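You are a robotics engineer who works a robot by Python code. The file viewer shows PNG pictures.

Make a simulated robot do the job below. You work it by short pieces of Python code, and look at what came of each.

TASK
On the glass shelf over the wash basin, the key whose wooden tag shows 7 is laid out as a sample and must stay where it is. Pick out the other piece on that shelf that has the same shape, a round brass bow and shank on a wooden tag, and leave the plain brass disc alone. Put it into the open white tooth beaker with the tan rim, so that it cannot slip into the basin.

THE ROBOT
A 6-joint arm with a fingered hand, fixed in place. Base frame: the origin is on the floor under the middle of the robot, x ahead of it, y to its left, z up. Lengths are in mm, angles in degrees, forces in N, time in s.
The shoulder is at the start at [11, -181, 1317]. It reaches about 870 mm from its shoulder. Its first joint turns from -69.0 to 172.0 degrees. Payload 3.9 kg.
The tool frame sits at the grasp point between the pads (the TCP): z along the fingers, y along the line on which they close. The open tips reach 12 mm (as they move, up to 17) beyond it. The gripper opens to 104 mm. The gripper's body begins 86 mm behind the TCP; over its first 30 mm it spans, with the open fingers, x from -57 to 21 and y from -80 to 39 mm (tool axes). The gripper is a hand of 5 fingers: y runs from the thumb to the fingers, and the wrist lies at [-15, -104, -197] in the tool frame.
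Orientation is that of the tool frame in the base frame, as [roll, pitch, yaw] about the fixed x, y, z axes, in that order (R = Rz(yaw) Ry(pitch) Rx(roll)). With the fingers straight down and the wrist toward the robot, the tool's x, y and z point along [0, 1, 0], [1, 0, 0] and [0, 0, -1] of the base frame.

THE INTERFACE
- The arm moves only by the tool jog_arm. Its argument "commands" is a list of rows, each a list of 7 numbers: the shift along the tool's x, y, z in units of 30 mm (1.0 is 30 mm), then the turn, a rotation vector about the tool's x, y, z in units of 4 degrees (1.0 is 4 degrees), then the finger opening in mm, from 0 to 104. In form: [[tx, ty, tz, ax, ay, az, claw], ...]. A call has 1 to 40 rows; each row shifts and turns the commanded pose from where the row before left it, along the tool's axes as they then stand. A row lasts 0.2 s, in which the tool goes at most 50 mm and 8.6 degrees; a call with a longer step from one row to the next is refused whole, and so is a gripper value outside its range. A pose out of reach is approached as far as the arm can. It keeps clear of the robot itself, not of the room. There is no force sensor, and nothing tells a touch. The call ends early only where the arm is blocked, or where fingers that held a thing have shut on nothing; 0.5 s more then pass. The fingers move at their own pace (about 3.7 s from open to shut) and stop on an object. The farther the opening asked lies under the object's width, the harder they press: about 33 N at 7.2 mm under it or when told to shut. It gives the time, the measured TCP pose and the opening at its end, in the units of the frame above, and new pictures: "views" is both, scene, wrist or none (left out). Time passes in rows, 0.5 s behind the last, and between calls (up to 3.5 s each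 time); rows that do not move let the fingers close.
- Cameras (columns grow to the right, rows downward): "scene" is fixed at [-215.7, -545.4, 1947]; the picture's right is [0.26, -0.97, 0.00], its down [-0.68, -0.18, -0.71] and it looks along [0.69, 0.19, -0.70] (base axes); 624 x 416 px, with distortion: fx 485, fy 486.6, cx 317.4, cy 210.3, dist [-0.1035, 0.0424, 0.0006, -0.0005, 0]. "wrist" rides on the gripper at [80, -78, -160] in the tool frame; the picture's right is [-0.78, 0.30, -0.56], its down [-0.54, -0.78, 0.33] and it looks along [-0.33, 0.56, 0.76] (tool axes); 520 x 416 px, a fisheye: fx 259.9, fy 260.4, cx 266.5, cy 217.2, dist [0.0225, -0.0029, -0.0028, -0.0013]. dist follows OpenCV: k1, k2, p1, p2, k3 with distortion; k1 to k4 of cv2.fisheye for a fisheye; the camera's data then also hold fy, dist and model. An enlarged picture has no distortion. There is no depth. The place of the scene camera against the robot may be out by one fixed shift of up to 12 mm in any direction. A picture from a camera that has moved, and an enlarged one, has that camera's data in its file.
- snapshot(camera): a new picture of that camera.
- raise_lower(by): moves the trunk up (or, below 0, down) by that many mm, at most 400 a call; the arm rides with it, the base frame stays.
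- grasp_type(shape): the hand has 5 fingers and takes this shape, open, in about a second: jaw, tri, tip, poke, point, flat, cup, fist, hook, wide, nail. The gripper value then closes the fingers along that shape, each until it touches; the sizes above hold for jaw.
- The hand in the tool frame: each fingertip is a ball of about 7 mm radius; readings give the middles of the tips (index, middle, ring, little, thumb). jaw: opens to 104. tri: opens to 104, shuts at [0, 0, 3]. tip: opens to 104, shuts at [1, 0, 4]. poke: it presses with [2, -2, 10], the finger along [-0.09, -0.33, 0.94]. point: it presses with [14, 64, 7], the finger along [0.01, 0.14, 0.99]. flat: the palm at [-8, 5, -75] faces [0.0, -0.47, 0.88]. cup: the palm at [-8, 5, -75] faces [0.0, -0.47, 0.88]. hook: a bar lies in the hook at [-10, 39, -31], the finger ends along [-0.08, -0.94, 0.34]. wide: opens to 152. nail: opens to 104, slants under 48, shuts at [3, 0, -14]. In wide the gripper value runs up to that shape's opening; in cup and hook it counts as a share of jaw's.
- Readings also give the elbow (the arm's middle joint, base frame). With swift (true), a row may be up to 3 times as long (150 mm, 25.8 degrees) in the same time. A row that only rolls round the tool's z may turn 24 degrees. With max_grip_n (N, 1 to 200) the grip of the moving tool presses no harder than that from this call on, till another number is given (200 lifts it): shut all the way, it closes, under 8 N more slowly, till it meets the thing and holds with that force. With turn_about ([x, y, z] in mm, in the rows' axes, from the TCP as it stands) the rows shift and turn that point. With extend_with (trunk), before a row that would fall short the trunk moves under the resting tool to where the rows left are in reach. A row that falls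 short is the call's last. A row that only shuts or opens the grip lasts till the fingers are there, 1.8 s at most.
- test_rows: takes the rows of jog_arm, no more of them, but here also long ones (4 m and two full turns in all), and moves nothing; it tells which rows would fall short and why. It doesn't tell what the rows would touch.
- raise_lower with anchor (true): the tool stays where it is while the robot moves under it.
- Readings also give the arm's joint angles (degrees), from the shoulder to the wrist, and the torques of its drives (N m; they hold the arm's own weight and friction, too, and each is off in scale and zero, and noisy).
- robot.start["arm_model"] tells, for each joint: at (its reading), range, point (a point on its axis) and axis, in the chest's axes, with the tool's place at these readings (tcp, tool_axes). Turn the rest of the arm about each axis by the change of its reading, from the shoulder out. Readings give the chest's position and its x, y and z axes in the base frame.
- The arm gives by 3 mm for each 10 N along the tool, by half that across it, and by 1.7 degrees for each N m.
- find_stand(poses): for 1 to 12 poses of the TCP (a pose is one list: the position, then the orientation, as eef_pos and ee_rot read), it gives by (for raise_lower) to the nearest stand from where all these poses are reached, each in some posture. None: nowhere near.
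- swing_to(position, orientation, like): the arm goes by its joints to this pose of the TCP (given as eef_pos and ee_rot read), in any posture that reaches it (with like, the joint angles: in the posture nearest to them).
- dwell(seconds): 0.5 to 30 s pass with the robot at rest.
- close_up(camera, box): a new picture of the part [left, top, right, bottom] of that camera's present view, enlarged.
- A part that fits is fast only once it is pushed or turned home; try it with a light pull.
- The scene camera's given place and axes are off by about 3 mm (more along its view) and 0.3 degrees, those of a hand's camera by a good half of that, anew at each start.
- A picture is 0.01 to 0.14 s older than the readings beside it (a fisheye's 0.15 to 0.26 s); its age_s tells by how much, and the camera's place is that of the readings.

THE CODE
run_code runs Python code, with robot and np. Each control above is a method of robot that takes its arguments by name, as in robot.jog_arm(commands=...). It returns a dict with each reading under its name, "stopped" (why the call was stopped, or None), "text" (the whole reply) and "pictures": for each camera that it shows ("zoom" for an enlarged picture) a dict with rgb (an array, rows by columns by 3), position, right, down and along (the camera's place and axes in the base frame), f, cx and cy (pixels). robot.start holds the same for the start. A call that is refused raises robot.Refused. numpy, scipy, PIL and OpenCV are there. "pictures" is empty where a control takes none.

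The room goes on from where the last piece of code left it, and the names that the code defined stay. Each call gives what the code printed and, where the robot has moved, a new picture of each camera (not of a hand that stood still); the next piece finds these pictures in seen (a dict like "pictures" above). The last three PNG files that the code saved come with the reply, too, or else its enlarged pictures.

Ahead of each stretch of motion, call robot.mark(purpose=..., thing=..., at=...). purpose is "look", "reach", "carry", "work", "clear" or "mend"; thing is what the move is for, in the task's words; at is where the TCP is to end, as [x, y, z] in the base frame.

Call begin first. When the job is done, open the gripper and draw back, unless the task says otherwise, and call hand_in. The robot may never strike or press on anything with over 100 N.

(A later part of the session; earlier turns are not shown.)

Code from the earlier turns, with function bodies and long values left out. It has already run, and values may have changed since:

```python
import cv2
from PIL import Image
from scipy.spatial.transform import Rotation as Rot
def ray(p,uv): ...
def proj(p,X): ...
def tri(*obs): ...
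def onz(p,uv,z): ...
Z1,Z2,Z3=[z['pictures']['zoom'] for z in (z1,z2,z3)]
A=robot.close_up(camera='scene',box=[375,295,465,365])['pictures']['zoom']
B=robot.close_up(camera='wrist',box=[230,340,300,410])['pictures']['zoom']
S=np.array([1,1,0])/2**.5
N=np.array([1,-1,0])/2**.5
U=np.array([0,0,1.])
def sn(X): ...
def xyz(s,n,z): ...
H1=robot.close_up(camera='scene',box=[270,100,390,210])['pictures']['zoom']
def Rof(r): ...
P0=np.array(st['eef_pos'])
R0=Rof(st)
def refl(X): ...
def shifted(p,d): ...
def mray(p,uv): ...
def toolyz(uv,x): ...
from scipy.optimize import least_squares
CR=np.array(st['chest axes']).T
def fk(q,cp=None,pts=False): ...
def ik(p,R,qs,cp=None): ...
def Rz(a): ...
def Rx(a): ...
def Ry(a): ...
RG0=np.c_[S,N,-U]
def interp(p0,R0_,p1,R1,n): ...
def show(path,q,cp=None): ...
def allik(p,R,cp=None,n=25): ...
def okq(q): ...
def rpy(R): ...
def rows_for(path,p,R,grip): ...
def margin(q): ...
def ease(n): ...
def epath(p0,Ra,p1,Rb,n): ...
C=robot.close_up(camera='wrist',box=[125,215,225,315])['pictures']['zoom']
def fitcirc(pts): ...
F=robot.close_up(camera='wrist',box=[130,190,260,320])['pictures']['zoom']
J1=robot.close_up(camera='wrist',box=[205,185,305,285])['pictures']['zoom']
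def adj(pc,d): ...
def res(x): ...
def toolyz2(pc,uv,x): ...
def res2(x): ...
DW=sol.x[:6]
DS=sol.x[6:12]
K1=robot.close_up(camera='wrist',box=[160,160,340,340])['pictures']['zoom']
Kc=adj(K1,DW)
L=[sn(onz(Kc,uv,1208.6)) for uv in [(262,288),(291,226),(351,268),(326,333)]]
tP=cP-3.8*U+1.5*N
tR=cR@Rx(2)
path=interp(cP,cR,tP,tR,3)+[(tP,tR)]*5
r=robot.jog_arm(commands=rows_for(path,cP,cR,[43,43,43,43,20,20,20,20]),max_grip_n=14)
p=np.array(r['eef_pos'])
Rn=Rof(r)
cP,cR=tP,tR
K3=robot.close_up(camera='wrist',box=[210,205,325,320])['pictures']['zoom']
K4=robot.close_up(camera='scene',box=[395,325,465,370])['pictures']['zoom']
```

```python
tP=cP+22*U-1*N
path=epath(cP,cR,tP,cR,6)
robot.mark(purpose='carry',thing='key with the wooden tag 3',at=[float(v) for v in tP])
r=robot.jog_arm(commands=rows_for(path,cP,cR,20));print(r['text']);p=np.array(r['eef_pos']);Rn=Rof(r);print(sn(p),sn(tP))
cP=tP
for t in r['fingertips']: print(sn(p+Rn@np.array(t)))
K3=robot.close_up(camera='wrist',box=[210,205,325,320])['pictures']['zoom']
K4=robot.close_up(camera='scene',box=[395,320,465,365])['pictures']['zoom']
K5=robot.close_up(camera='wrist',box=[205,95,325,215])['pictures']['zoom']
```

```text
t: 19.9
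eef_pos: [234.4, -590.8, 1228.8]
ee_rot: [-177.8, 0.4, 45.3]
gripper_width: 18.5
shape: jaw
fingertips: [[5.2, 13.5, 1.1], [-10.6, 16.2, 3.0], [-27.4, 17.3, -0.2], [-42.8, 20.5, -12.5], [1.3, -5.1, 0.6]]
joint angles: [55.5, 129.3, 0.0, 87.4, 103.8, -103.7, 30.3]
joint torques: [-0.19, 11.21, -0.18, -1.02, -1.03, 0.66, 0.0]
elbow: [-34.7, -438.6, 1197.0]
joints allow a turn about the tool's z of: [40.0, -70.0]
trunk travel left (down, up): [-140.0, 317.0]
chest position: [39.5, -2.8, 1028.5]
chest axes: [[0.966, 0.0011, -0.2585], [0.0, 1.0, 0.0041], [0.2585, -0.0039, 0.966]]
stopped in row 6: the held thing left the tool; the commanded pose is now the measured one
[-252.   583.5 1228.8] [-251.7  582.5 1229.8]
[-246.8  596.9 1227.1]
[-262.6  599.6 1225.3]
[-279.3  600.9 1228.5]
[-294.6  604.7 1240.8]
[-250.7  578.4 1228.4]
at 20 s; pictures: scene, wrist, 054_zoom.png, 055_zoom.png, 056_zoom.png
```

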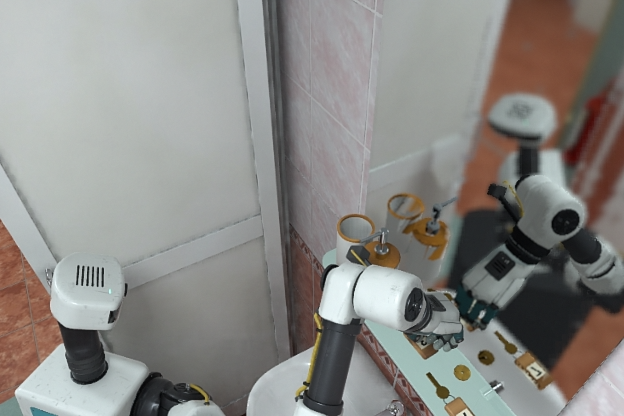

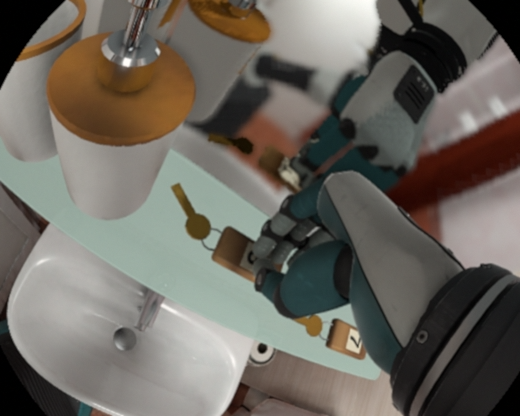

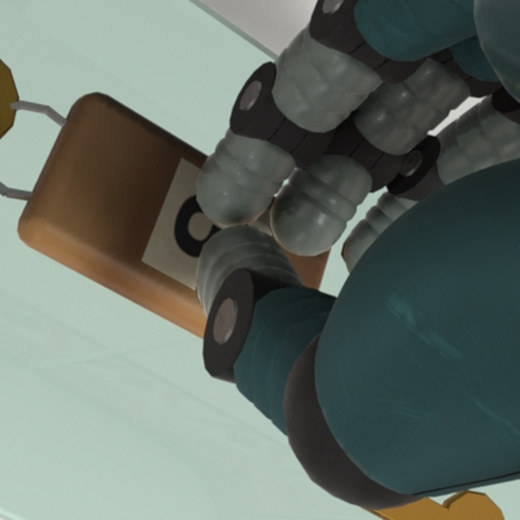

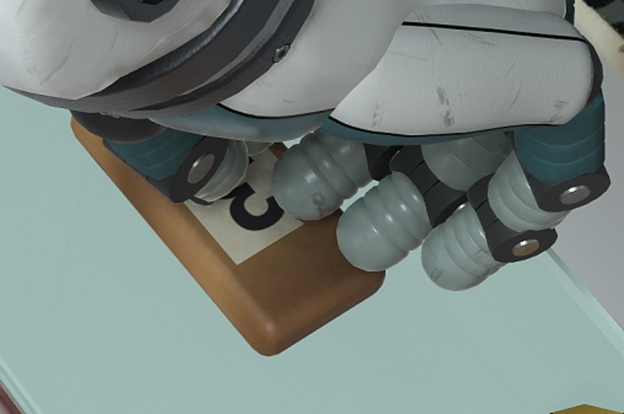

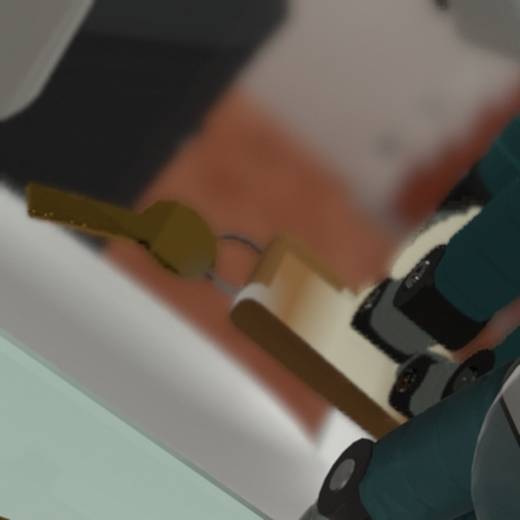

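```python
from scipy.spatial import ConvexHull
def tagmask(pc):
    im=pc['rgb'].astype(int);m=((im[...,0]-im[...,1])>4).astype(np.uint8)
    return m
def contour_pts(pc,seed):
    m=tagmask(pc);m=cv2.morphologyEx(m,cv2.MORPH_OPEN,np.ones((5,5),np.uint8))
    cs,_=cv2.findContours(m,cv2.RETR_EXTERNAL,cv2.CHAIN_APPROX_NONE)
    for c in cs:
        if cv2.pointPolygonTest(c,seed,False)>0: return c[:,0,:].astype(float)
def sdf_ray(o,d,x):
    c=xyz(x[0],x[1],x[2]);Rb=Rz(45+x[3]);h=np.array(x[4:7])-x[7]
    t0=((c-o)*d).sum(-1)
    ts=t0[:,None]+np.linspace(-40,40,161)[None]
    Pp=(o+ts[...,None]*d[:,None,:]-c)@Rb
    q=np.abs(Pp)-h
    s=np.linalg.norm(np.maximum(q,0),axis=-1)+np.minimum(q.max(-1),0)-x[7]
    return s.min(1)
V=[]
for pc,dd,seed in [(A,DS,(290,210)),(B,DW,(230,210)),(C,DW,(230,285)),(F,DW,(225,280)),(J1,DW,(170,200))]:
    pts=contour_pts(pc,seed)[::6];c=adj(pc,dd)
    V.append((c['position'],np.array([ray(c,uv)[1] for uv in pts])));print(len(pts))
f=lambda x:np.concatenate([sdf_ray(o,d,x) for o,d in V])
s_=least_squares(f,[-251,600,1203,0,31,16,6,3],loss='soft_l1',f_scale=0.3);print(s_.x,np.median(np.abs(s_.fun)))
TAG=s_.x
X,e=tri((adj(H1,DS),(220,386)),(adj(Z3,DW),(201,286)));print('thumb nail at start',R0.T@(X-P0),e)
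X,e=tri((adj(H1,DS),(220,386)),(adj(Z3,DW),(201,286)));
print('thumb IP screw',[ (lambda o,d:(R0.T@(o-P0))+(R0.T@d)*(x-(R0.T@(o-P0))[0])/(R0.T@d)[0])(*ray(adj(Z3,DW),(220,224))) for x in (9,10)])
import os;print(sorted(os.listdir('.')))
```

```text
82
91
69
65
140
[-252.2  599.3 1204.2    0.    30.8   15.6    5.4    3.5] 0.19523430516044415
thumb nail at start [ -0.8 -65.6   6.3] [0.6, 0.6]
thumb IP screw [array([  9. , -51.4, -10.6]), array([ 10. , -51.8, -12.5])]
['.link', '.mark', '.new', '.shown', 'now.json', 'pics', 'printed.txt']
at 20 s; pictures: none, as the robot has not moved
```

```python
def screw(pc,uv,x,p_,R_):
    o,d=ray(adj(pc,DW),uv);o=R_.T@(o-p_);d=R_.T@d
    return o+d*(x-o[0])/d[0]
# K3 has the same box now as in the squeezed state, so the same rays in the tool frame
print('squeezed: thumb IP',screw(K3,(188,396),10.5,p,Rn),'nail corner',screw(K3,(148,398),5.5,p,Rn),'iDIP',screw(K3,(263,52),14.5,p,Rn))
print('now: thumb IP',screw(K3,(225,321),11,p,Rn),'iDIP',screw(K3,(251,95),14,p,Rn))
Kc=adj(K3,DW)
print([sn(onz(Kc,uv,1208.6)) for uv in [(141,260),(182,158)]], sn(onz(adj(K4,DS),(236,264),1208.6)))
K6=robot.close_up(camera='wrist',box=[160,170,290,300])['pictures']['zoom']
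K7=robot.close_up(camera='scene',box=[385,290,525,416])['pictures']['zoom']
```

```text
squeezed: thumb IP [ 10.5 -28.4 -14.3] nail corner [  5.5 -24.2   9.3] iDIP [14.5 37.5 -5. ]
now: thumb IP [ 11.  -17.3 -18.7] iDIP [14.  27.7 -5.6]
[array([-240.6,  583.5, 1208.6]), array([-240.2,  605.7, 1208.6])] [-265.4  584.2 1208.6]
at 20 s; pictures: 058_zoom.png, 059_zoom.png
```

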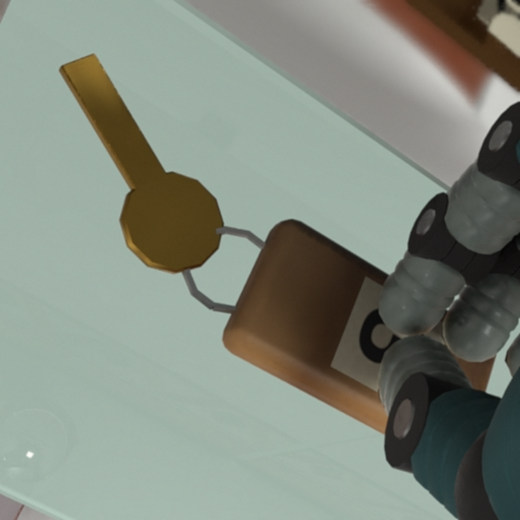

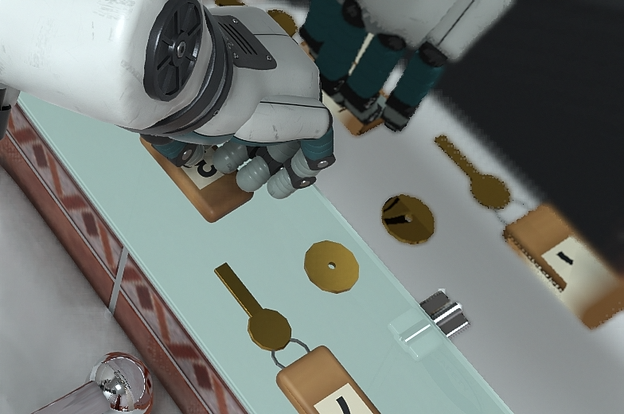

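```python
print(sorted(os.listdir('pics'))[-20:])
ims=[]
for fn,box in [('pics/047_zoom.png',(130,20,400,240)),('pics/050_zoom.png',(170,60,410,270)),('pics/048_zoom.png',(10,130,290,350)),('pics/051_zoom.png',(10,130,290,350))]:
    im=Image.open(fn).convert('RGB').crop(box).resize((600,480),Image.BICUBIC)
    a=(255*(np.array(im)/255.)**0.65).astype(np.uint8);ims.append(a)
Image.fromarray(np.vstack([np.hstack(ims[:2]),np.hstack(ims[2:])])).save('cmp.png')
print(Image.open('pics/050_zoom.png').info)
```

```text
['051_zoom.json', '051_zoom.png', '052_scene.json', '052_scene.png', '052_wrist.json', '052_wrist.png', '054_zoom.json', '054_zoom.png', '055_zoom.json', '055_zoom.png', '056_zoom.json', '056_zoom.png', '057_scene.json', '057_scene.png', '057_wrist.json', '057_wrist.png', '058_zoom.json', '058_zoom.png', '059_zoom.json', '059_zoom.png']
{}
at 20 s; pictures: cmp.png
```

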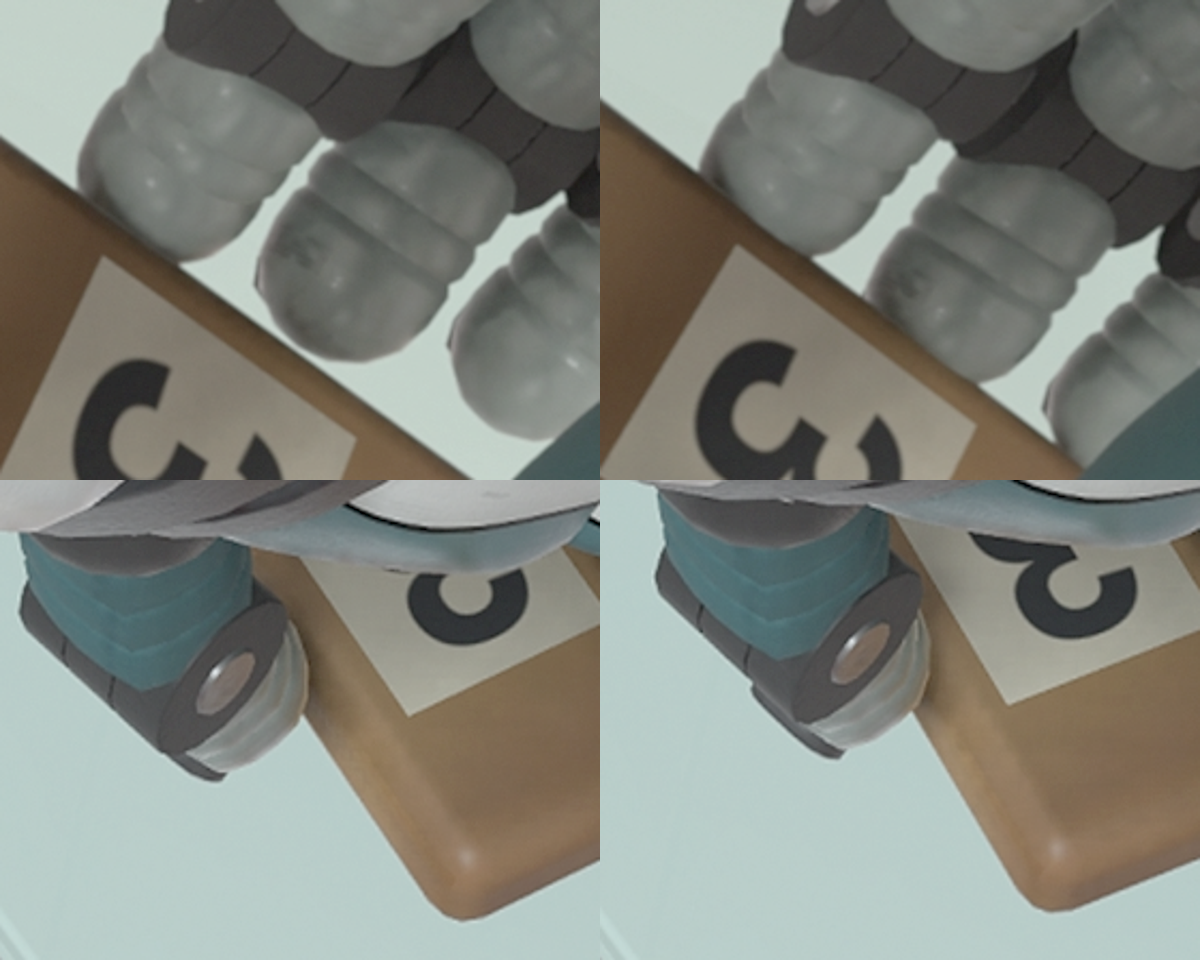

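```python
for nm,uv,x in [('iDIP',(367,305),14),('iPIP',(418,276),15.5),('mDIP',(408,380),-2.5),('mPIP',(467,376),-1.5)]:
    print(nm,toolyz2(adj(K5,DW),uv,x))
Kc=adj(K6,DW)
print('label',[sn(onz(Kc,uv,1208.6)) for uv in [(332,367),(364,278)]],'bow',sn(onz(Kc,(172,219),1201.3)),'tip',sn(onz(Kc,(77,61),1201.3)))
print('tag ends',sn(onz(Kc,(247,280),1206)),sn(onz(adj(K4,DS),(330,322),1202.5)))
print('7 tip',sn(onz(adj(K7,DS),(220,265),1201.3)))
```

```text
iDIP [14.  23.1 -5.1]
iPIP [ 15.5  30.2 -27.9]
mDIP [-2.5 33.8 -5.8]
mPIP [ -1.5  47.  -31.3]
label [array([-241.1,  583.4, 1208.6]), array([-239.9,  605.1, 1208.6])] bow [-197.7  596.4 1201.3] tip [-164.6  615.4 1201.3]
tag ends [-216.8  591.4 1206. ] [-282.   595.1 1202.5]
7 tip [-302.2  569.6 1201.3]
at 20 s; pictures: none, as the robot has not moved
```

```python
RG4=RG0@Rx(-3)@Ry(-1.5)
print([np.round(sn(v),3).tolist() for v in RG4.T])
p1=xyz(-263,579.5,1226);p2=xyz(-263,579.5,1213.6);p3=xyz(-263,584,1212.3)
path=epath(p,Rn,p1,RG4,9)+epath(p1,RG4,p2,RG4,4)+interp(p2,RG4,p3,RG4,5)
gs=[68]*13+[63,58,53,48,44]
robot.mark(purpose='mend',thing='key with the wooden tag 3',at=[float(v) for v in p3])
r=robot.jog_arm(commands=rows_for(path,p,Rn,gs));print(r['text']);p=np.array(r['eef_pos']);Rn=Rof(r);print(sn(p),sn(p3))
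cP,cR=p3,RG4
for t in r['fingertips']: print(sn(p+Rn@np.array(t)))
K3=robot.close_up(camera='wrist',box=[200,205,325,330])['pictures']['zoom']
K4=robot.close_up(camera='scene',box=[395,325,465,370])['pictures']['zoom']
```

```text
[[1.0, 0.001, -0.026], [0.0, 0.999, 0.052], [-0.026, 0.052, -0.998]]
t: 26.6
eef_pos: [228.0, -599.8, 1213.6]
ee_rot: [177.0, 1.2, 44.9]
gripper_width: 41.8
shape: jaw
fingertips: [[6.1, 28.5, 4.7], [-10.6, 28.6, 2.3], [-27.9, 29.7, -0.5], [-41.7, 31.4, -11.7], [0.1, -25.6, 1.8]]
joint angles: [65.7, 120.9, 0.0, 95.3, 93.1, -107.9, 32.6]
joint torques: [-2.47, 9.08, 0.01, -0.19, -0.04, -0.43, -0.14]
elbow: [-34.5, -462.6, 1150.7]
joints allow a turn about the tool's z of: [20.0, -70.0]
trunk travel left (down, up): [-140.0, 317.0]
chest position: [39.6, -2.3, 1028.5]
chest axes: [[0.966, 0.001, -0.2585], [-0.0001, 1.0, 0.0035], [0.2585, -0.0034, 0.966]]
[-262.9  585.3 1213.6] [-263.   584.  1212.3]
[-256.9  614.1 1210.3]
[-273.6  614.  1213. ]
[-290.8  614.9 1216.2]
[-304.4  616.  1227.8]
[-262.8  559.9 1210.5]
at 27 s; pictures: scene, wrist, 061_zoom.png, 062_zoom.png
```

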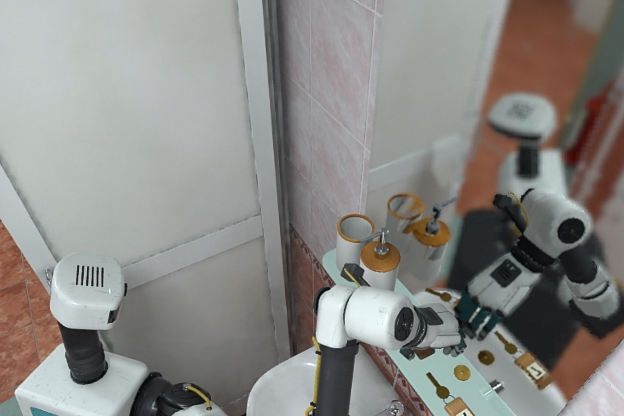

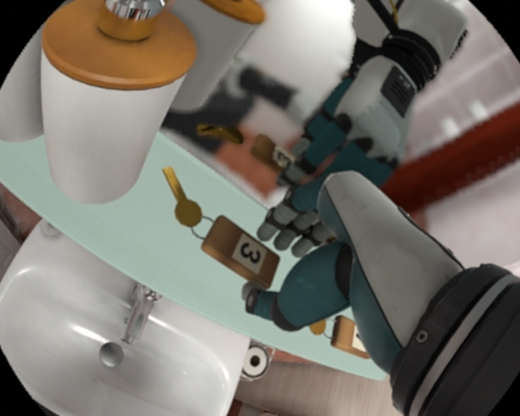

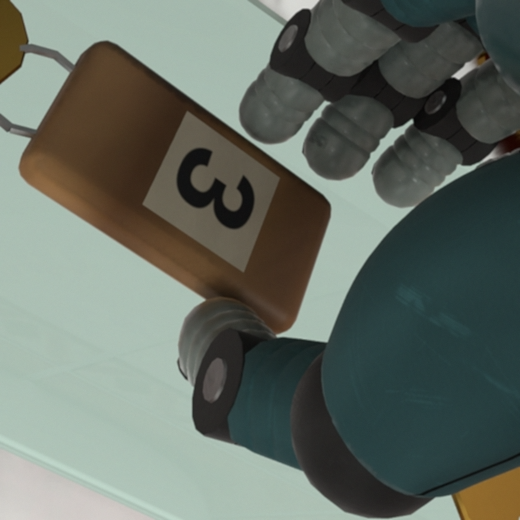

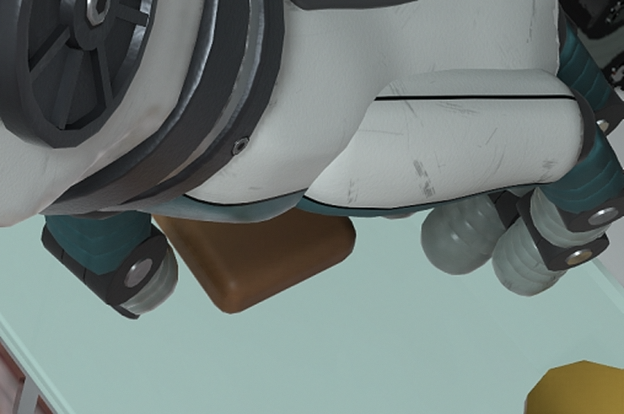

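```python
Kc=adj(K3,DW);Ks=adj(K4,DS)
L=[sn(onz(Kc,uv,1208.6)) for uv in [(142.5,203),(187,112),(279.5,178),(244,272)]];print(L,np.mean(L,0),[round(float(np.linalg.norm(L[i]-L[i-1])),2) for i in range(4)])
X,e=tri((Kc,(408,171)),(Ks,(457,238)));print('ring tip',sn(X),e)
for t in r['fingertips']:
    X=p+Rn@np.array(t);print(proj(Kc,X),proj(Ks,X))
def jac(rr,pt):
    global CR
    CRo=CR;CR=np.array(rr['chest axes']).T
    q=np.array(rr['joint angles']);cp=np.array(rr['chest position'])
    def f(q): 
        a,b=fk(q,cp);return a+b@np.array(pt)
    Jm=np.array([(f(q+np.eye(7)[i]*0.01)-f(q))/np.radians(0.01)/1000 for i in range(7)])
    CR=CRo
    return -Jm@np.c_[S,N,U]
with np.printoptions(precision=3):
    print(jac(r,[0,-25,10]));print(jac(r,[6,28,12]))
```

```text
[array([-236.9,  580.9, 1208.6]), array([-238.5,  603. , 1208.6]), array([-263.1,  601.7, 1208.6]), array([-261.8,  579.3, 1208.6])] [-250.1  591.2 1208.6] [24.91, 22.16, 24.61, 22.45]
ring tip [-291.   617.5 1213.4] [0.9, 0.9]
[277.4 112.7] [329.  113.5]
[344.  148.8] [386.4 172.2]
[412.5 180.7] [451.9 231.6]
[495.  193.4] [515.8 254.7]
[223.6 368.8] [128.1 262.1]
[[ 0.132  0.132 -0.133]
 [ 0.206  0.228 -0.251]
 [ 0.     0.     0.   ]
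 [-0.184  0.057  0.051]
 [-0.161  0.065  0.078]
 [-0.116 -0.166 -0.08 ]
 [-0.061 -0.012 -0.008]]
[[ 0.133  0.132 -0.174]
 [ 0.247  0.224 -0.272]
 [ 0.     0.     0.   ]
 [-0.213  0.06   0.05 ]
 [-0.2    0.069  0.104]
 [-0.136 -0.163 -0.127]
 [-0.02  -0.016 -0.013]]
at 27 s; pictures: none, as the robot has not moved
```

```python
import json
def load(n):
    d=json.load(open(f'pics/{n}.json'));return {k:(np.array(v) if isinstance(v,list) else v) for k,v in d.items()}
def pair(pw,uw,ps,us,w):
    ow,dw=ray(adj(pw,DW),uw);os_,ds=ray(adj(ps,DS),us)
    ow=ow-S*w/2;os_=os_+S*w/2
    M1=np.eye(3)-np.outer(dw,dw);M2=np.eye(3)-np.outer(ds,ds)
    X=np.linalg.solve(M1+M2,M1@ow+M2@os_);return sn(X),round(float(np.linalg.norm(M1@(X-ow))),2)
k47,k48,k50,k51=[load(n+'_zoom') for n in ('047','048','050','051')]
k35,k36,k38=[load(n+'_zoom') for n in ('035','036','038')]
k40,k41,k54,k55=[load(n+'_zoom') for n in ('040','041','054','055')]
w=20
print('blocked (read 538.6,1207.5)',pair(k40,(249,438),k41,(143,306),w))
print('pre (read 562.3,1210.9)',pair(k47,(141,422),k48,(116,222),w),pair(k47,(94,410),k48,(110,267),10))
print('squeezed (566.6,1210)',pair(k50,(188,396),k51,(131,208),w),pair(k50,(145,395),k51,(118,257),10))
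print('now (559.9,1210.5)',pair(K3,(215,379),K4,(140,272),w),pair(K3,(179,367),K4,(134,319),10))
print('lifted (578.4,1228.4)',pair(k54,(225,321),k55,(201,168),w))
print('ring pre (609.9,1213.4)',sn(tri((adj(k47,DW),(375,180)),(adj(k48,DS),(401,209)))[0]),'lifted (600.9,1228.5)',sn(tri((adj(k54,DW),(382,243)),(adj(k55,DS),(374,233)))[0]))
print('middle lifted (599.6,1225.3)',sn(tri((adj(k54,DW),(311,217)),(adj(k55,DS),(310,183)))[0]))
print('label now',sn(tri((adj(k50,DW),(274,346)),(adj(k51,DS),(200,233)))[0]),sn(tri((adj(k47,DW),(246,341)),(adj(k48,DS),(201,238)))[0]))
```

```text
blocked (read 538.6,1207.5) (array([-252.8,  535.2, 1228.1]), 0.71)
pre (read 562.3,1210.9) (array([-252.4,  552.6, 1230.1]), 1.45) (array([-253.8,  559. , 1202.2]), 0.84)
squeezed (566.6,1210) (array([-251.9,  556.4, 1231.4]), 1.27) (array([-253.3,  561.2, 1203.4]), 0.83)
now (559.9,1210.5) (array([-262.2,  551.8, 1228.3]), 0.7) (array([-264.1,  559.1, 1200.2]), 0.85)
lifted (578.4,1228.4) (array([-251.4,  569.1, 1248.8]), 2.29)
ring pre (609.9,1213.4) [-280.   613.2 1210.1] lifted (600.9,1228.5) [-279.2  604.3 1224.9]
middle lifted (599.6,1225.3) [-263.7  602.  1222.3]
label now [-264.7  576.1 1210.2] [-265.3  576.  1209.2]
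at 27 s; pictures: none, as the robot has not moved
```

```python
tP=cP+4*S;tR=cR@Rx(-3.3)
path=interp(cP,cR,tP,tR,3)+[(tP,tR)]*5
robot.mark(purpose='mend',thing='key with the wooden tag 3',at=[float(v) for v in tP])
r=robot.jog_arm(commands=rows_for(path,cP,cR,[44,44,44,44,20,20,20,20]),max_grip_n=12);print(r['text']);p=np.array(r['eef_pos']);Rn=Rof(r);print(sn(p),sn(tP))
cP,cR=tP,tR
for t in r['fingertips']: print(sn(p+Rn@np.array(t)))
K3=robot.close_up(camera='wrist',box=[200,205,325,330])['pictures']['zoom']
K4=robot.close_up(camera='scene',box=[395,325,465,370])['pictures']['zoom']
```

```text
t: 29.0
eef_pos: [228.4, -596.3, 1214.9]
ee_rot: [173.6, 1.4, 44.6]
gripper_width: 26.8
shape: jaw
fingertips: [[6.1, 19.2, 4.5], [-10.6, 16.8, 4.0], [-28.3, 13.4, 0.2], [-42.7, 15.3, -11.9], [-1.9, -24.2, 2.2]]
joint angles: [69.3, 118.4, 0.0, 98.9, 89.4, -108.7, 34.0]
joint torques: [-3.93, 6.07, -0.04, -0.18, 0.22, 0.1, -0.1]
elbow: [-33.3, -472.2, 1136.2]
joints allow a turn about the tool's z of: [20.0, -80.0]
trunk travel left (down, up): [-140.0, 317.0]
chest position: [38.3, -2.8, 1029.1]
chest axes: [[0.9663, 0.0006, -0.2573], [0.0, 1.0, 0.0024], [0.2573, -0.0023, 0.9663]]
[-260.1  583.2 1214.9] [-259.   584.  1212.3]
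[-254.2  602.8 1212.4]
[-270.9  600.2 1213.1]
[-288.5  596.3 1216.9]
[-302.6  596.7 1229.5]
[-262.   559.3 1210.1]
at 29 s; pictures: scene, wrist, 065_zoom.png, 066_zoom.png
```

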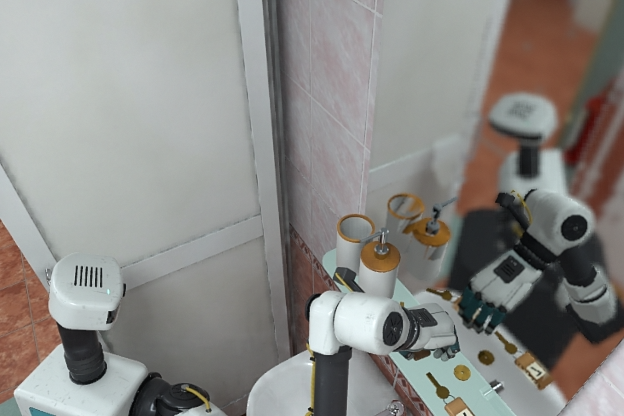

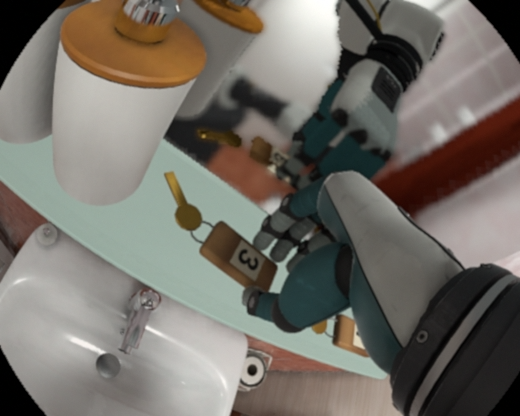

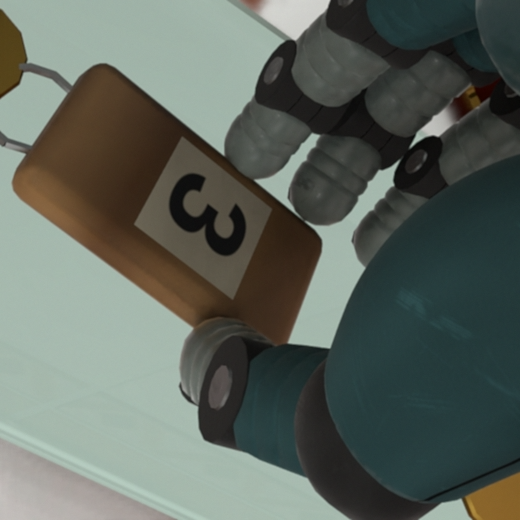

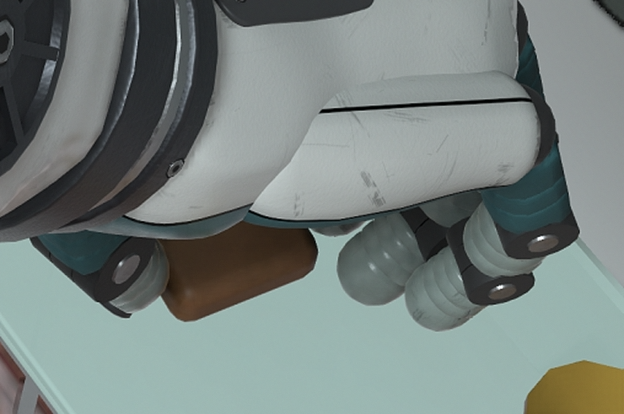

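```python
Kc=adj(K3,DW)
L=[sn(onz(Kc,uv,1209.3)) for uv in [(135,223),(183,137),(271,210),(233,299)]];print(L,np.mean(L,0),[round(float(np.linalg.norm(L[i]-L[i-1])),2) for i in range(4)])
tP=cP+18*U
path=[(cP+h*U,cR) for h in (0.8,1.8,3,5,8,12,16,18)]
robot.mark(purpose='carry',thing='key with the wooden tag 3',at=[float(v) for v in tP])
r=robot.jog_arm(commands=rows_for(path,cP,cR,20));print(r['text']);p=np.array(r['eef_pos']);Rn=Rof(r);print(sn(p),sn(tP))
cP=tP
for t in r['fingertips']: print(sn(p+Rn@np.array(t)))
K3=robot.close_up(camera='wrist',box=[200,205,325,330])['pictures']['zoom']
K4=robot.close_up(camera='scene',box=[390,320,460,365])['pictures']['zoom']
K5=robot.close_up(camera='wrist',box=[195,95,315,215])['pictures']['zoom']
```

```text
[array([-234.2,  574.9, 1209.3]), array([-237.4,  596.7, 1209.3]), array([-261.3,  593.1, 1209.3]), array([-258.4,  571.5, 1209.3])] [-247.9  584.1 1209.3] [24.41, 22.03, 24.12, 21.84]
t: 31.9
eef_pos: [228.7, -597.0, 1231.0]
ee_rot: [173.5, 1.4, 44.7]
gripper_width: 20.9
shape: jaw
fingertips: [[6.3, 16.5, 4.1], [-11.3, 15.1, 3.7], [-27.9, 9.5, 2.1], [-42.9, 12.3, -11.7], [0.3, -22.8, 3.2]]
joint angles: [65.0, 124.0, 0.0, 95.7, 94.0, -104.2, 32.6]
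joint torques: [-1.84, 10.55, -0.03, -1.02, -0.98, 0.85, -0.04]
elbow: [-46.3, -456.2, 1164.4]
joints allow a turn about the tool's z of: [40.0, -80.0]
trunk travel left (down, up): [-140.0, 317.0]
chest position: [38.0, -3.8, 1029.3]
chest axes: [[0.9661, 0.0011, -0.2584], [0.0, 1.0, 0.0042], [0.2584, -0.004, 0.966]]
[-260.4  583.9 1231. ] [-259.   584.  1230.3]
[-254.3  600.7 1228.6]
[-271.9  599.2 1229.3]
[-288.4  593.4 1230.7]
[-303.1  594.5 1245.1]
[-260.2  561.6 1225.2]
at 32 s; pictures: scene, wrist, 069_zoom.png, 070_zoom.png, 071_zoom.png
```

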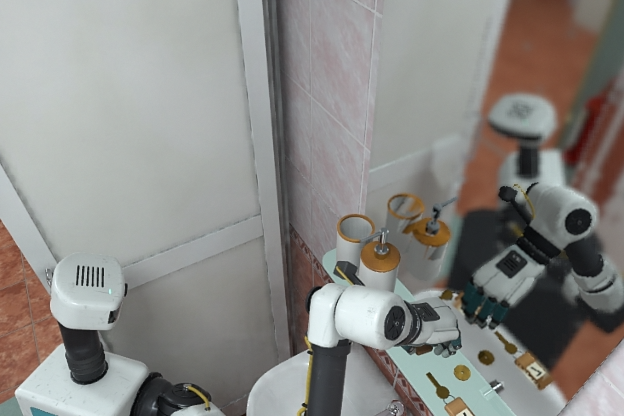

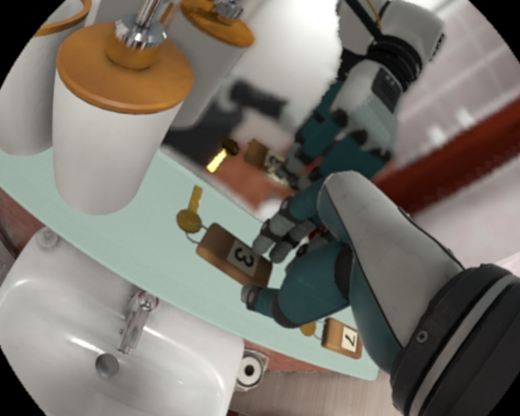

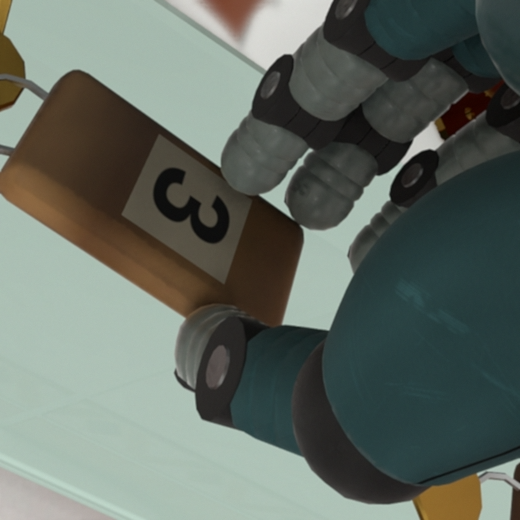

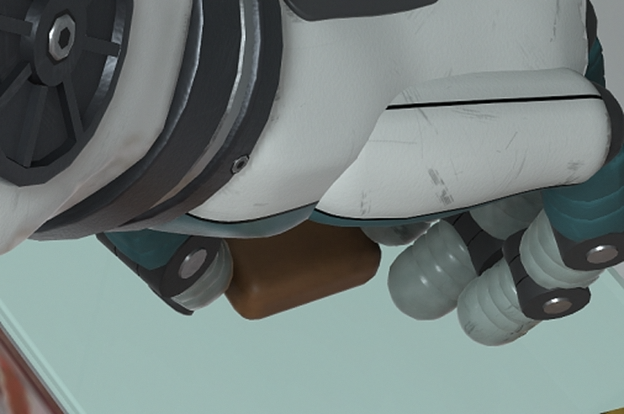

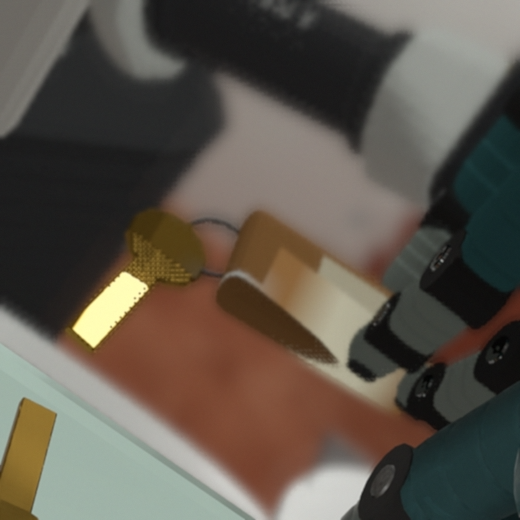

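```python
LAB=np.array([[12.2,-10.95,0],[12.2,10.95,0],[-12.2,10.95,0],[-12.2,-10.95,0]])
def labpose(pc,uvs,p_,R_):
    c=adj(pc,DW)
    def f(x):
        Rt=Rot.from_euler('xyz',x[3:],degrees=True).as_matrix()
        return np.concatenate([proj(c,p_+R_@(x[:3]+Rt@l))-uv for l,uv in zip(LAB,uvs)])
    s=least_squares(f,[10,0,5,15,0,5]);return s.x,s.cost
print('before lift',labpose(K3,[(135,223),(183,137),(271,210),(233,299)],p,Rn))
print('after',labpose(K3,[(122,214),(159.5,134),(251,201),(225,284)],p,Rn))
a=K3['rgb'].copy()
r=robot.dwell(seconds=1.0);print(r['gripper_width'],r['fingertips'],r['t'])
K3b=robot.close_up(camera='wrist',box=[200,205,325,330])['pictures']['zoom']
g=lambda im:cv2.cvtColor(im[90:290,20:215],cv2.COLOR_RGB2GRAY).astype(np.float32)
print(cv2.phaseCorrelate(g(a),g(K3b['rgb'])))
```

```text
before lift (array([11.9,  0.7,  6.9,  6.4,  1.2,  7.7]), np.float64(0.27805780656436185))
after (array([14.3,  2.4, 10.6, 15. , -1.6,  5.5]), np.float64(0.6266852148373898))
17.7 [[6.3, 17.7, 4.0], [-10.5, 16.7, 3.7], [-27.8, 17.0, 1.5], [-43.1, 18.4, -12.2], [0.2, -18.5, 3.1]] 32.9
((-0.09751011242838103, -0.10435378876108814), 0.15816606044769288)
at 33 s; pictures: scene, wrist, 074_zoom.png
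```

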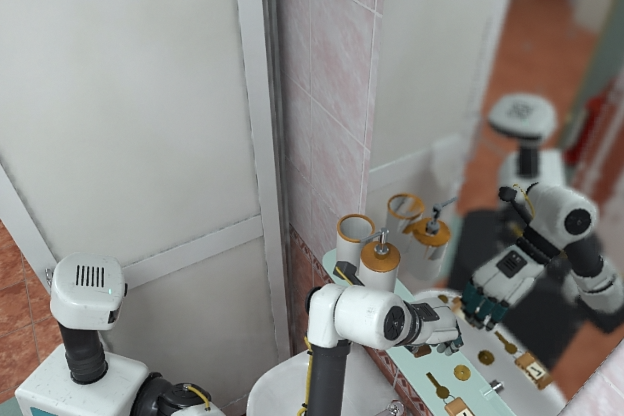

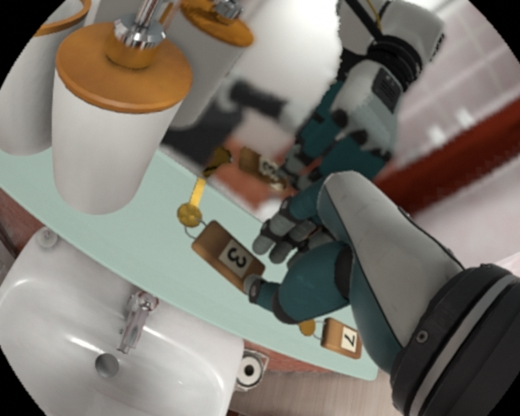

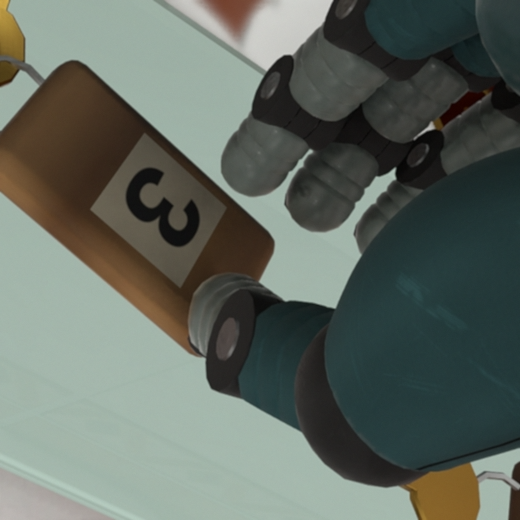

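```python
p=np.array(r['eef_pos']);Rn=Rof(r);print(r['text'])
Kc=adj(K3b,DW)
L=[sn(onz(Kc,uv,1209.3)) for uv in [(90.5,209),(143.5,132),(227,209),(181.5,288)]];print(L,np.mean(L,0),[round(float(np.linalg.norm(L[i]-L[i-1])),2) for i in range(4)])
d=(L[0]+L[1]-L[2]-L[3]);print('yaw',np.degrees(np.arctan2(d[1],d[0])))
K6=robot.close_up(camera='wrist',box=[150,160,290,300])['pictures']['zoom']
K8=robot.close_up(camera='wrist',box=[165,275,255,355])['pictures']['zoom']
K7=robot.close_up(camera='scene',box=[375,320,475,400])['pictures']['zoom']
```

```text
t: 32.9
eef_pos: [228.8, -595.7, 1229.9]
ee_rot: [173.5, 1.4, 44.7]
gripper_width: 17.7
shape: jaw
fingertips: [[6.3, 17.7, 4.0], [-10.5, 16.7, 3.7], [-27.8, 17.0, 1.5], [-43.1, 18.4, -12.2], [0.2, -18.5, 3.1]]
joint angles: [65.2, 123.7, 0.0, 96.0, 93.9, -104.4, 32.8]
joint torques: [-2.02, 10.51, -0.14, -1.1, -1.01, 0.79, -0.01]
elbow: [-44.7, -453.7, 1159.4]
trunk travel left (down, up): [-140.0, 317.0]
chest position: [38.0, -3.7, 1029.3]
chest axes: [[0.966, 0.0011, -0.2584], [0.0, 1.0, 0.0041], [0.2584, -0.004, 0.966]]
[array([-230.2,  582. , 1209.3]), array([-234.6,  603.9, 1209.3]), array([-259. ,  598.5, 1209.3]), array([-254.4,  576.9, 1209.3])] [-244.6  590.3 1209.3] [24.75, 22.33, 25.01, 22.05]
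yaw 12.146659217080206
at 33 s; pictures: 076_zoom.png, 077_zoom.png, 078_zoom.png
```

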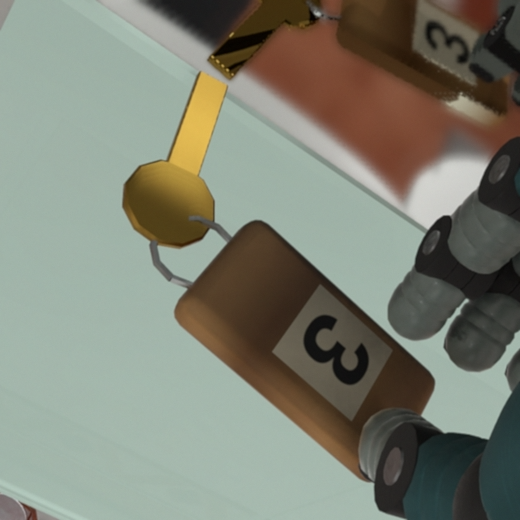

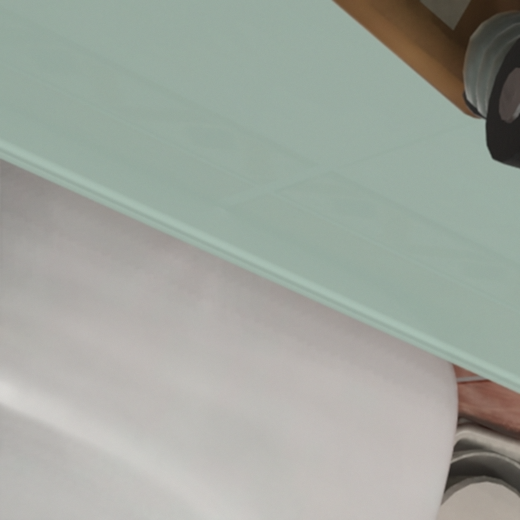

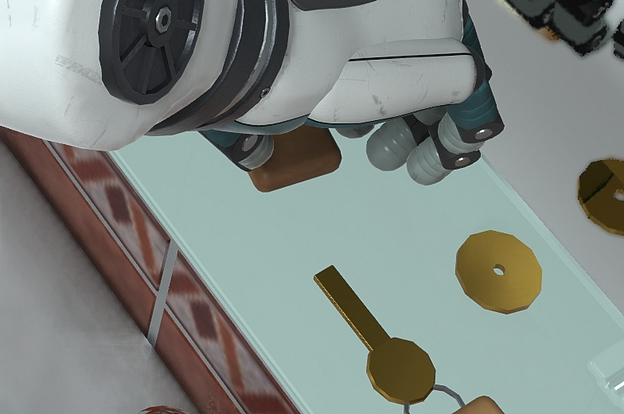

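```python
for uv,z in [((0,146),1199.2),((519,378),1199.2),((0,158),1193),((519,392),1193)]: print(sn(onz(adj(K8,DW),uv,z)))
for uv,z in [((116,152),1199.2),((312,413),1199.2),((105,152),1193),((300,413),1193)]: print(sn(onz(adj(K7,DS),uv,z)))
RA=Rz(7)@RG0@Rx(-4.5)@Ry(-0.5)
RB=RG0@Rx(-4.5)@Ry(-0.5)
RC=RG0@Rx(-15)@Ry(-0.5)
pth=[(xyz(-248,578,1226),RA),(xyz(-248,580,1213),RA),(xyz(-250,541,1213),RB),(xyz(-250,541,1207),RC)]
print(robot.test_rows(commands=rows_for(pth,p,Rn,40))['text'])
```

```text
[-202.4  536.4 1199.2]
[-288.   537.  1199.2]
[-204.2  536.7 1193. ]
[-292.6  536.8 1193. ]
[-232.8  536.2 1199.2]
[-337.8  536.6 1199.2]
[-228.4  535.5 1193. ]
[-334.2  535.9 1193. ]
would fall short: row 4 (row 4: joint 5 at its end (1 is at the shoulder); short by 6.0 mm and 6.0 degrees; another posture of the arm reaches the last pose; with extend_with the robot looks for a place from which the rows are in reach)
fingertips at the last pose, as now bent (base frame): [[221.0, -569.0, 1208.0], [209.0, -581.0, 1208.0], [197.0, -592.0, 1211.0], [185.0, -602.0, 1224.0], [193.0, -549.0, 1200.0]]
at 33 s; pictures: scene, wrist
```

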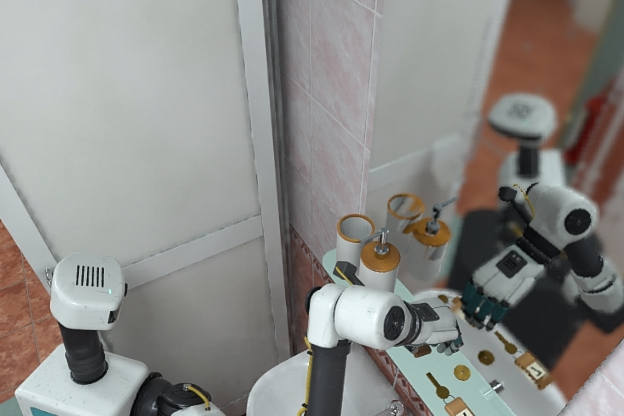

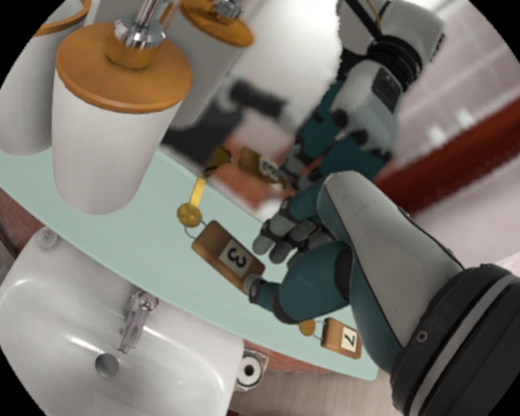

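```python
TD=np.array([0,-100,-278.]);TX=np.array([-30.3,-17.3,38.8]);TZ=np.array([1315.1,1213.8,1028.4]);TA=np.degrees(np.arcsin([0.0038,0.0511,0.2579]))
def chest(dz):
    f=lambda Y:np.polyval(np.polyfit(TD,Y,2),dz)
    return np.array([f(TX),-4.3-3.5,f(TZ)]),Ry(f(TA))@Rx(0.22)
def ikt(p_,R_,q,dz):
    global CR
    cp,CR=chest(dz);return ik(p_,R_,q,cp)
qn=np.array(r['joint angles'])
print(ikt(p,Rn,qn,-279),qn)
for dz in (-279,-300,-315,-330):
    for yaw in (-6,0):
        for tilt in (13,17):
            q,e=ikt(xyz(-250,544,1207),Rz(yaw)@RG0@Rx(-tilt),qn,dz);print(dz,yaw,tilt,q,round(e,1))
```

```text
(array([  65.7,  123.1,    0. ,   96. ,   93.4, -104.9,   32.8]), np.float64(2.1716055222782362e-13)) [  65.2  123.7    0.    96.    93.9 -104.4   32.8]
-279 -6 13 [  84.2  108.8    0.   113.8   80.3 -122.1   44. ] 0.0
-279 -6 17 [  90.   101.6    0.   116.9   72.6 -127.4   41.6] 0.0
-279 0 13 [  86.8  107.5    0.   112.3   82.4 -121.4   39. ] 0.0
-279 0 17 [  93.6   99.3    0.   115.3   74.3 -127.8   36.7] 0.0
-300 -6 13 [  79.6  120.5    0.   109.3   88.6 -112.1   43.2] 0.0
-300 -6 17 [  83.8  116.4    0.   112.8   83.6 -114.2   43.2] 0.0
-300 0 13 [  81.3  119.7    0.   107.7   91.1 -110.7   37.9] 0.0
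-300 0 17 [  86.   115.4    0.   111.1   86.2 -112.9   38.1] 0.0
-315 -6 13 [  77.5  126.5    0.   105.7   92.9 -107.4   41.4] 0.0
-315 -6 17 [  81.3  123.4    0.   109.4   88.5 -108.3   42.1] 0.0
-315 0 13 [  78.9  125.9    0.   104.    95.6 -105.9   36. ] 0.0
-315 0 17 [  83.1  122.7    0.   107.5   91.4 -106.8   36.8] 0.0
-330 -6 13 [  76.   131.6    0.   101.9   96.6 -104.    39.1] 0.0
-330 -6 17 [  79.6  129.1    0.   105.6   92.6 -104.    40.2] 0.0
-330 0 13 [  77.1  131.1    0.   100.    99.5 -102.5   33.6] 0.0
-330 0 17 [  81.   128.5    0.   103.7   95.7 -102.5   34.8] 0.0
at 33 s; pictures: none, as the robot has not moved
```

```python
RA=Rz(-6)@RG0@Rx(-4.3)@Ry(-0.5)
p1=xyz(-254.5,582,1227);p2=xyz(-254.5,582.5,1214.3)
robot.mark(purpose='mend',thing='key with the wooden tag 3',at=[float(v) for v in p2])
r=robot.raise_lower(by=-35,anchor=True);p=np.array(r['eef_pos']);Rn=Rof(r);print(r['stopped'],sn(p),r['ee_rot'],r['joint torques'],r['chest position'])
if r['stopped'] is None:
    path=epath(p,Rn,p1,RA,6)+epath(p1,RA,p2,RA,4)
    r=robot.jog_arm(commands=rows_for(path,p,Rn,50));print(r['text']);p=np.array(r['eef_pos']);Rn=Rof(r);print(sn(p),sn(p2))
    cP,cR=p2,RA
    for t in r['fingertips']: print(sn(p+Rn@np.array(t)))
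    K3=robot.close_up(camera='wrist',box=[200,205,325,330])['pictures']['zoom']
    K4=robot.close_up(camera='scene',box=[390,320,460,365])['pictures']['zoom']
```

```text
None [-260.   583.6 1230.5] [173.5, 1.4, 44.7] [-1.91, 10.56, -0.26, -1.19, -1.11, 0.72, 0.0] [55.1, -3.5, 988.9]
t: 36.7
eef_pos: [230.3, -592.3, 1215.6]
ee_rot: [175.8, 0.5, 39.1]
gripper_width: 48.1
shape: jaw
fingertips: [[5.7, 31.6, 4.0], [-10.6, 31.8, 3.8], [-27.9, 32.0, 1.4], [-41.4, 34.5, -11.5], [0.3, -33.1, 2.8]]
joint angles: [61.1, 132.7, 0.0, 88.9, 100.5, -102.1, 34.1]
joint torques: [-2.88, 9.09, -0.13, -1.29, -0.58, 0.31, -0.04]
elbow: [-38.5, -424.4, 1161.7]
joints allow a turn about the tool's z of: [40.0, -70.0]
trunk travel left (down, up): [-105.0, 352.0]
chest position: [55.2, -3.0, 988.9]
chest axes: [[0.9486, 0.0011, -0.3165], [0.0, 1.0, 0.0034], [0.3165, -0.0032, 0.9486]]
[-256.   581.7 1215.6] [-254.5  582.5 1214.3]
[-253.6  613.9 1213.9]
[-269.8  612.4 1214.2]
[-287.   610.6 1216.8]
[-300.5  610.8 1230. ]
[-252.3  549.1 1210.4]
at 37 s; pictures: scene, wrist, 083_zoom.png, 084_zoom.png
```

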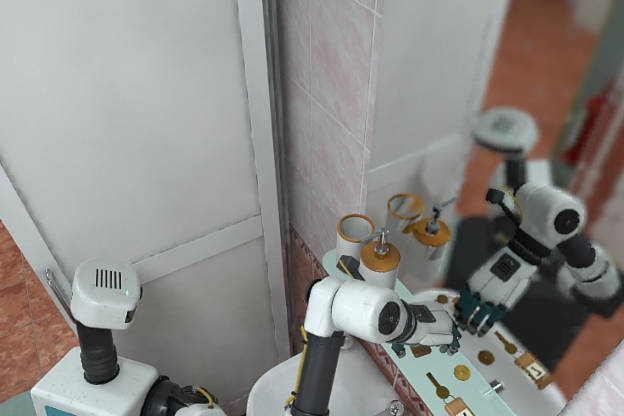

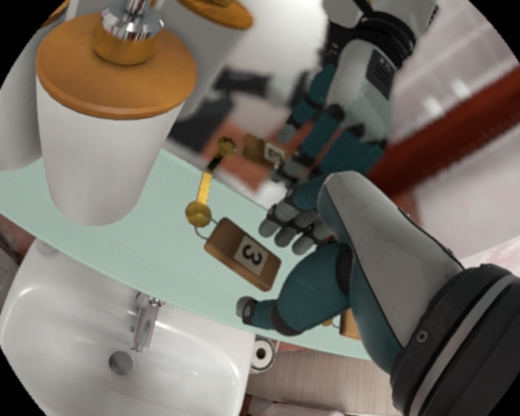

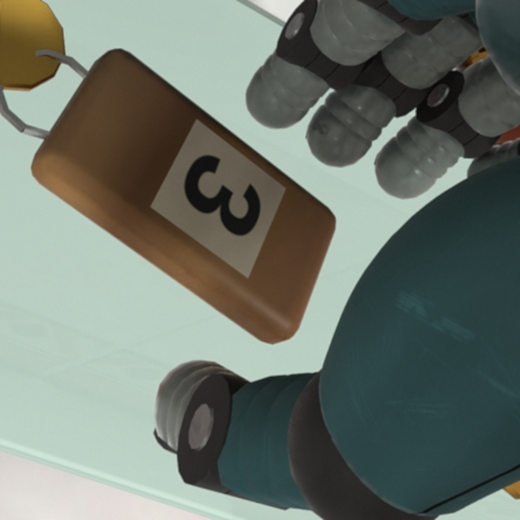

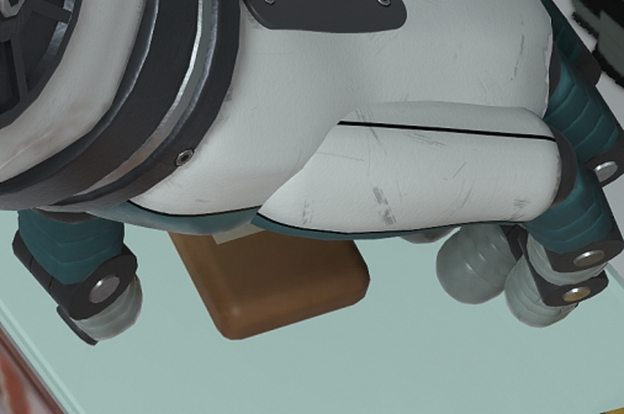

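```python
tR=cR@Rx(2.3);tP=cP+1.0*S+0.5*N+0.2*U
path=interp(cP,cR,tP,tR,2)+[(tP,tR)]*7
r=robot.jog_arm(commands=rows_for(path,cP,cR,[50,50]+[22]*7),max_grip_n=6);print(r['text']);p=np.array(r['eef_pos']);Rn=Rof(r);print(sn(p),sn(tP))
cP,cR=tP,tR
for t in r['fingertips']: print(sn(p+Rn@np.array(t)))
K3=robot.close_up(camera='wrist',box=[200,205,325,330])['pictures']['zoom']
K4=robot.close_up(camera='scene',box=[390,320,460,365])['pictures']['zoom']
```

```text
t: 39.4
eef_pos: [232.4, -591.8, 1213.8]
ee_rot: [178.1, 0.8, 39.0]
gripper_width: 29.4
shape: jaw
fingertips: [[6.3, 21.4, 4.1], [-11.6, 20.3, 3.0], [-28.0, 14.9, -0.2], [-43.2, 18.0, -11.9], [0.1, -21.6, 3.3]]
joint angles: [58.9, 133.6, 0.0, 86.8, 102.5, -102.8, 33.3]
joint torques: [-1.36, 11.02, -0.11, -1.47, -1.13, 0.73, -0.01]
elbow: [-34.2, -418.4, 1168.1]
joints allow a turn about the tool's z of: [40.0, -70.0]
trunk travel left (down, up): [-105.0, 352.0]
chest position: [55.5, -3.5, 988.8]
chest axes: [[0.9485, 0.0013, -0.3169], [0.0, 1.0, 0.004], [0.3169, -0.0038, 0.9485]]
[-254.1  582.8 1213.8] [-253.5  583.  1214.5]
[-250.2  604.9 1210.3]
[-267.8  601.9 1211.6]
[-283.5  594.7 1214.9]
[-298.8  595.8 1226.9]
[-251.8  561.4 1209.8]
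at 39 s; pictures: scene, wrist, 087_zoom.png, 088_zoom.png
```

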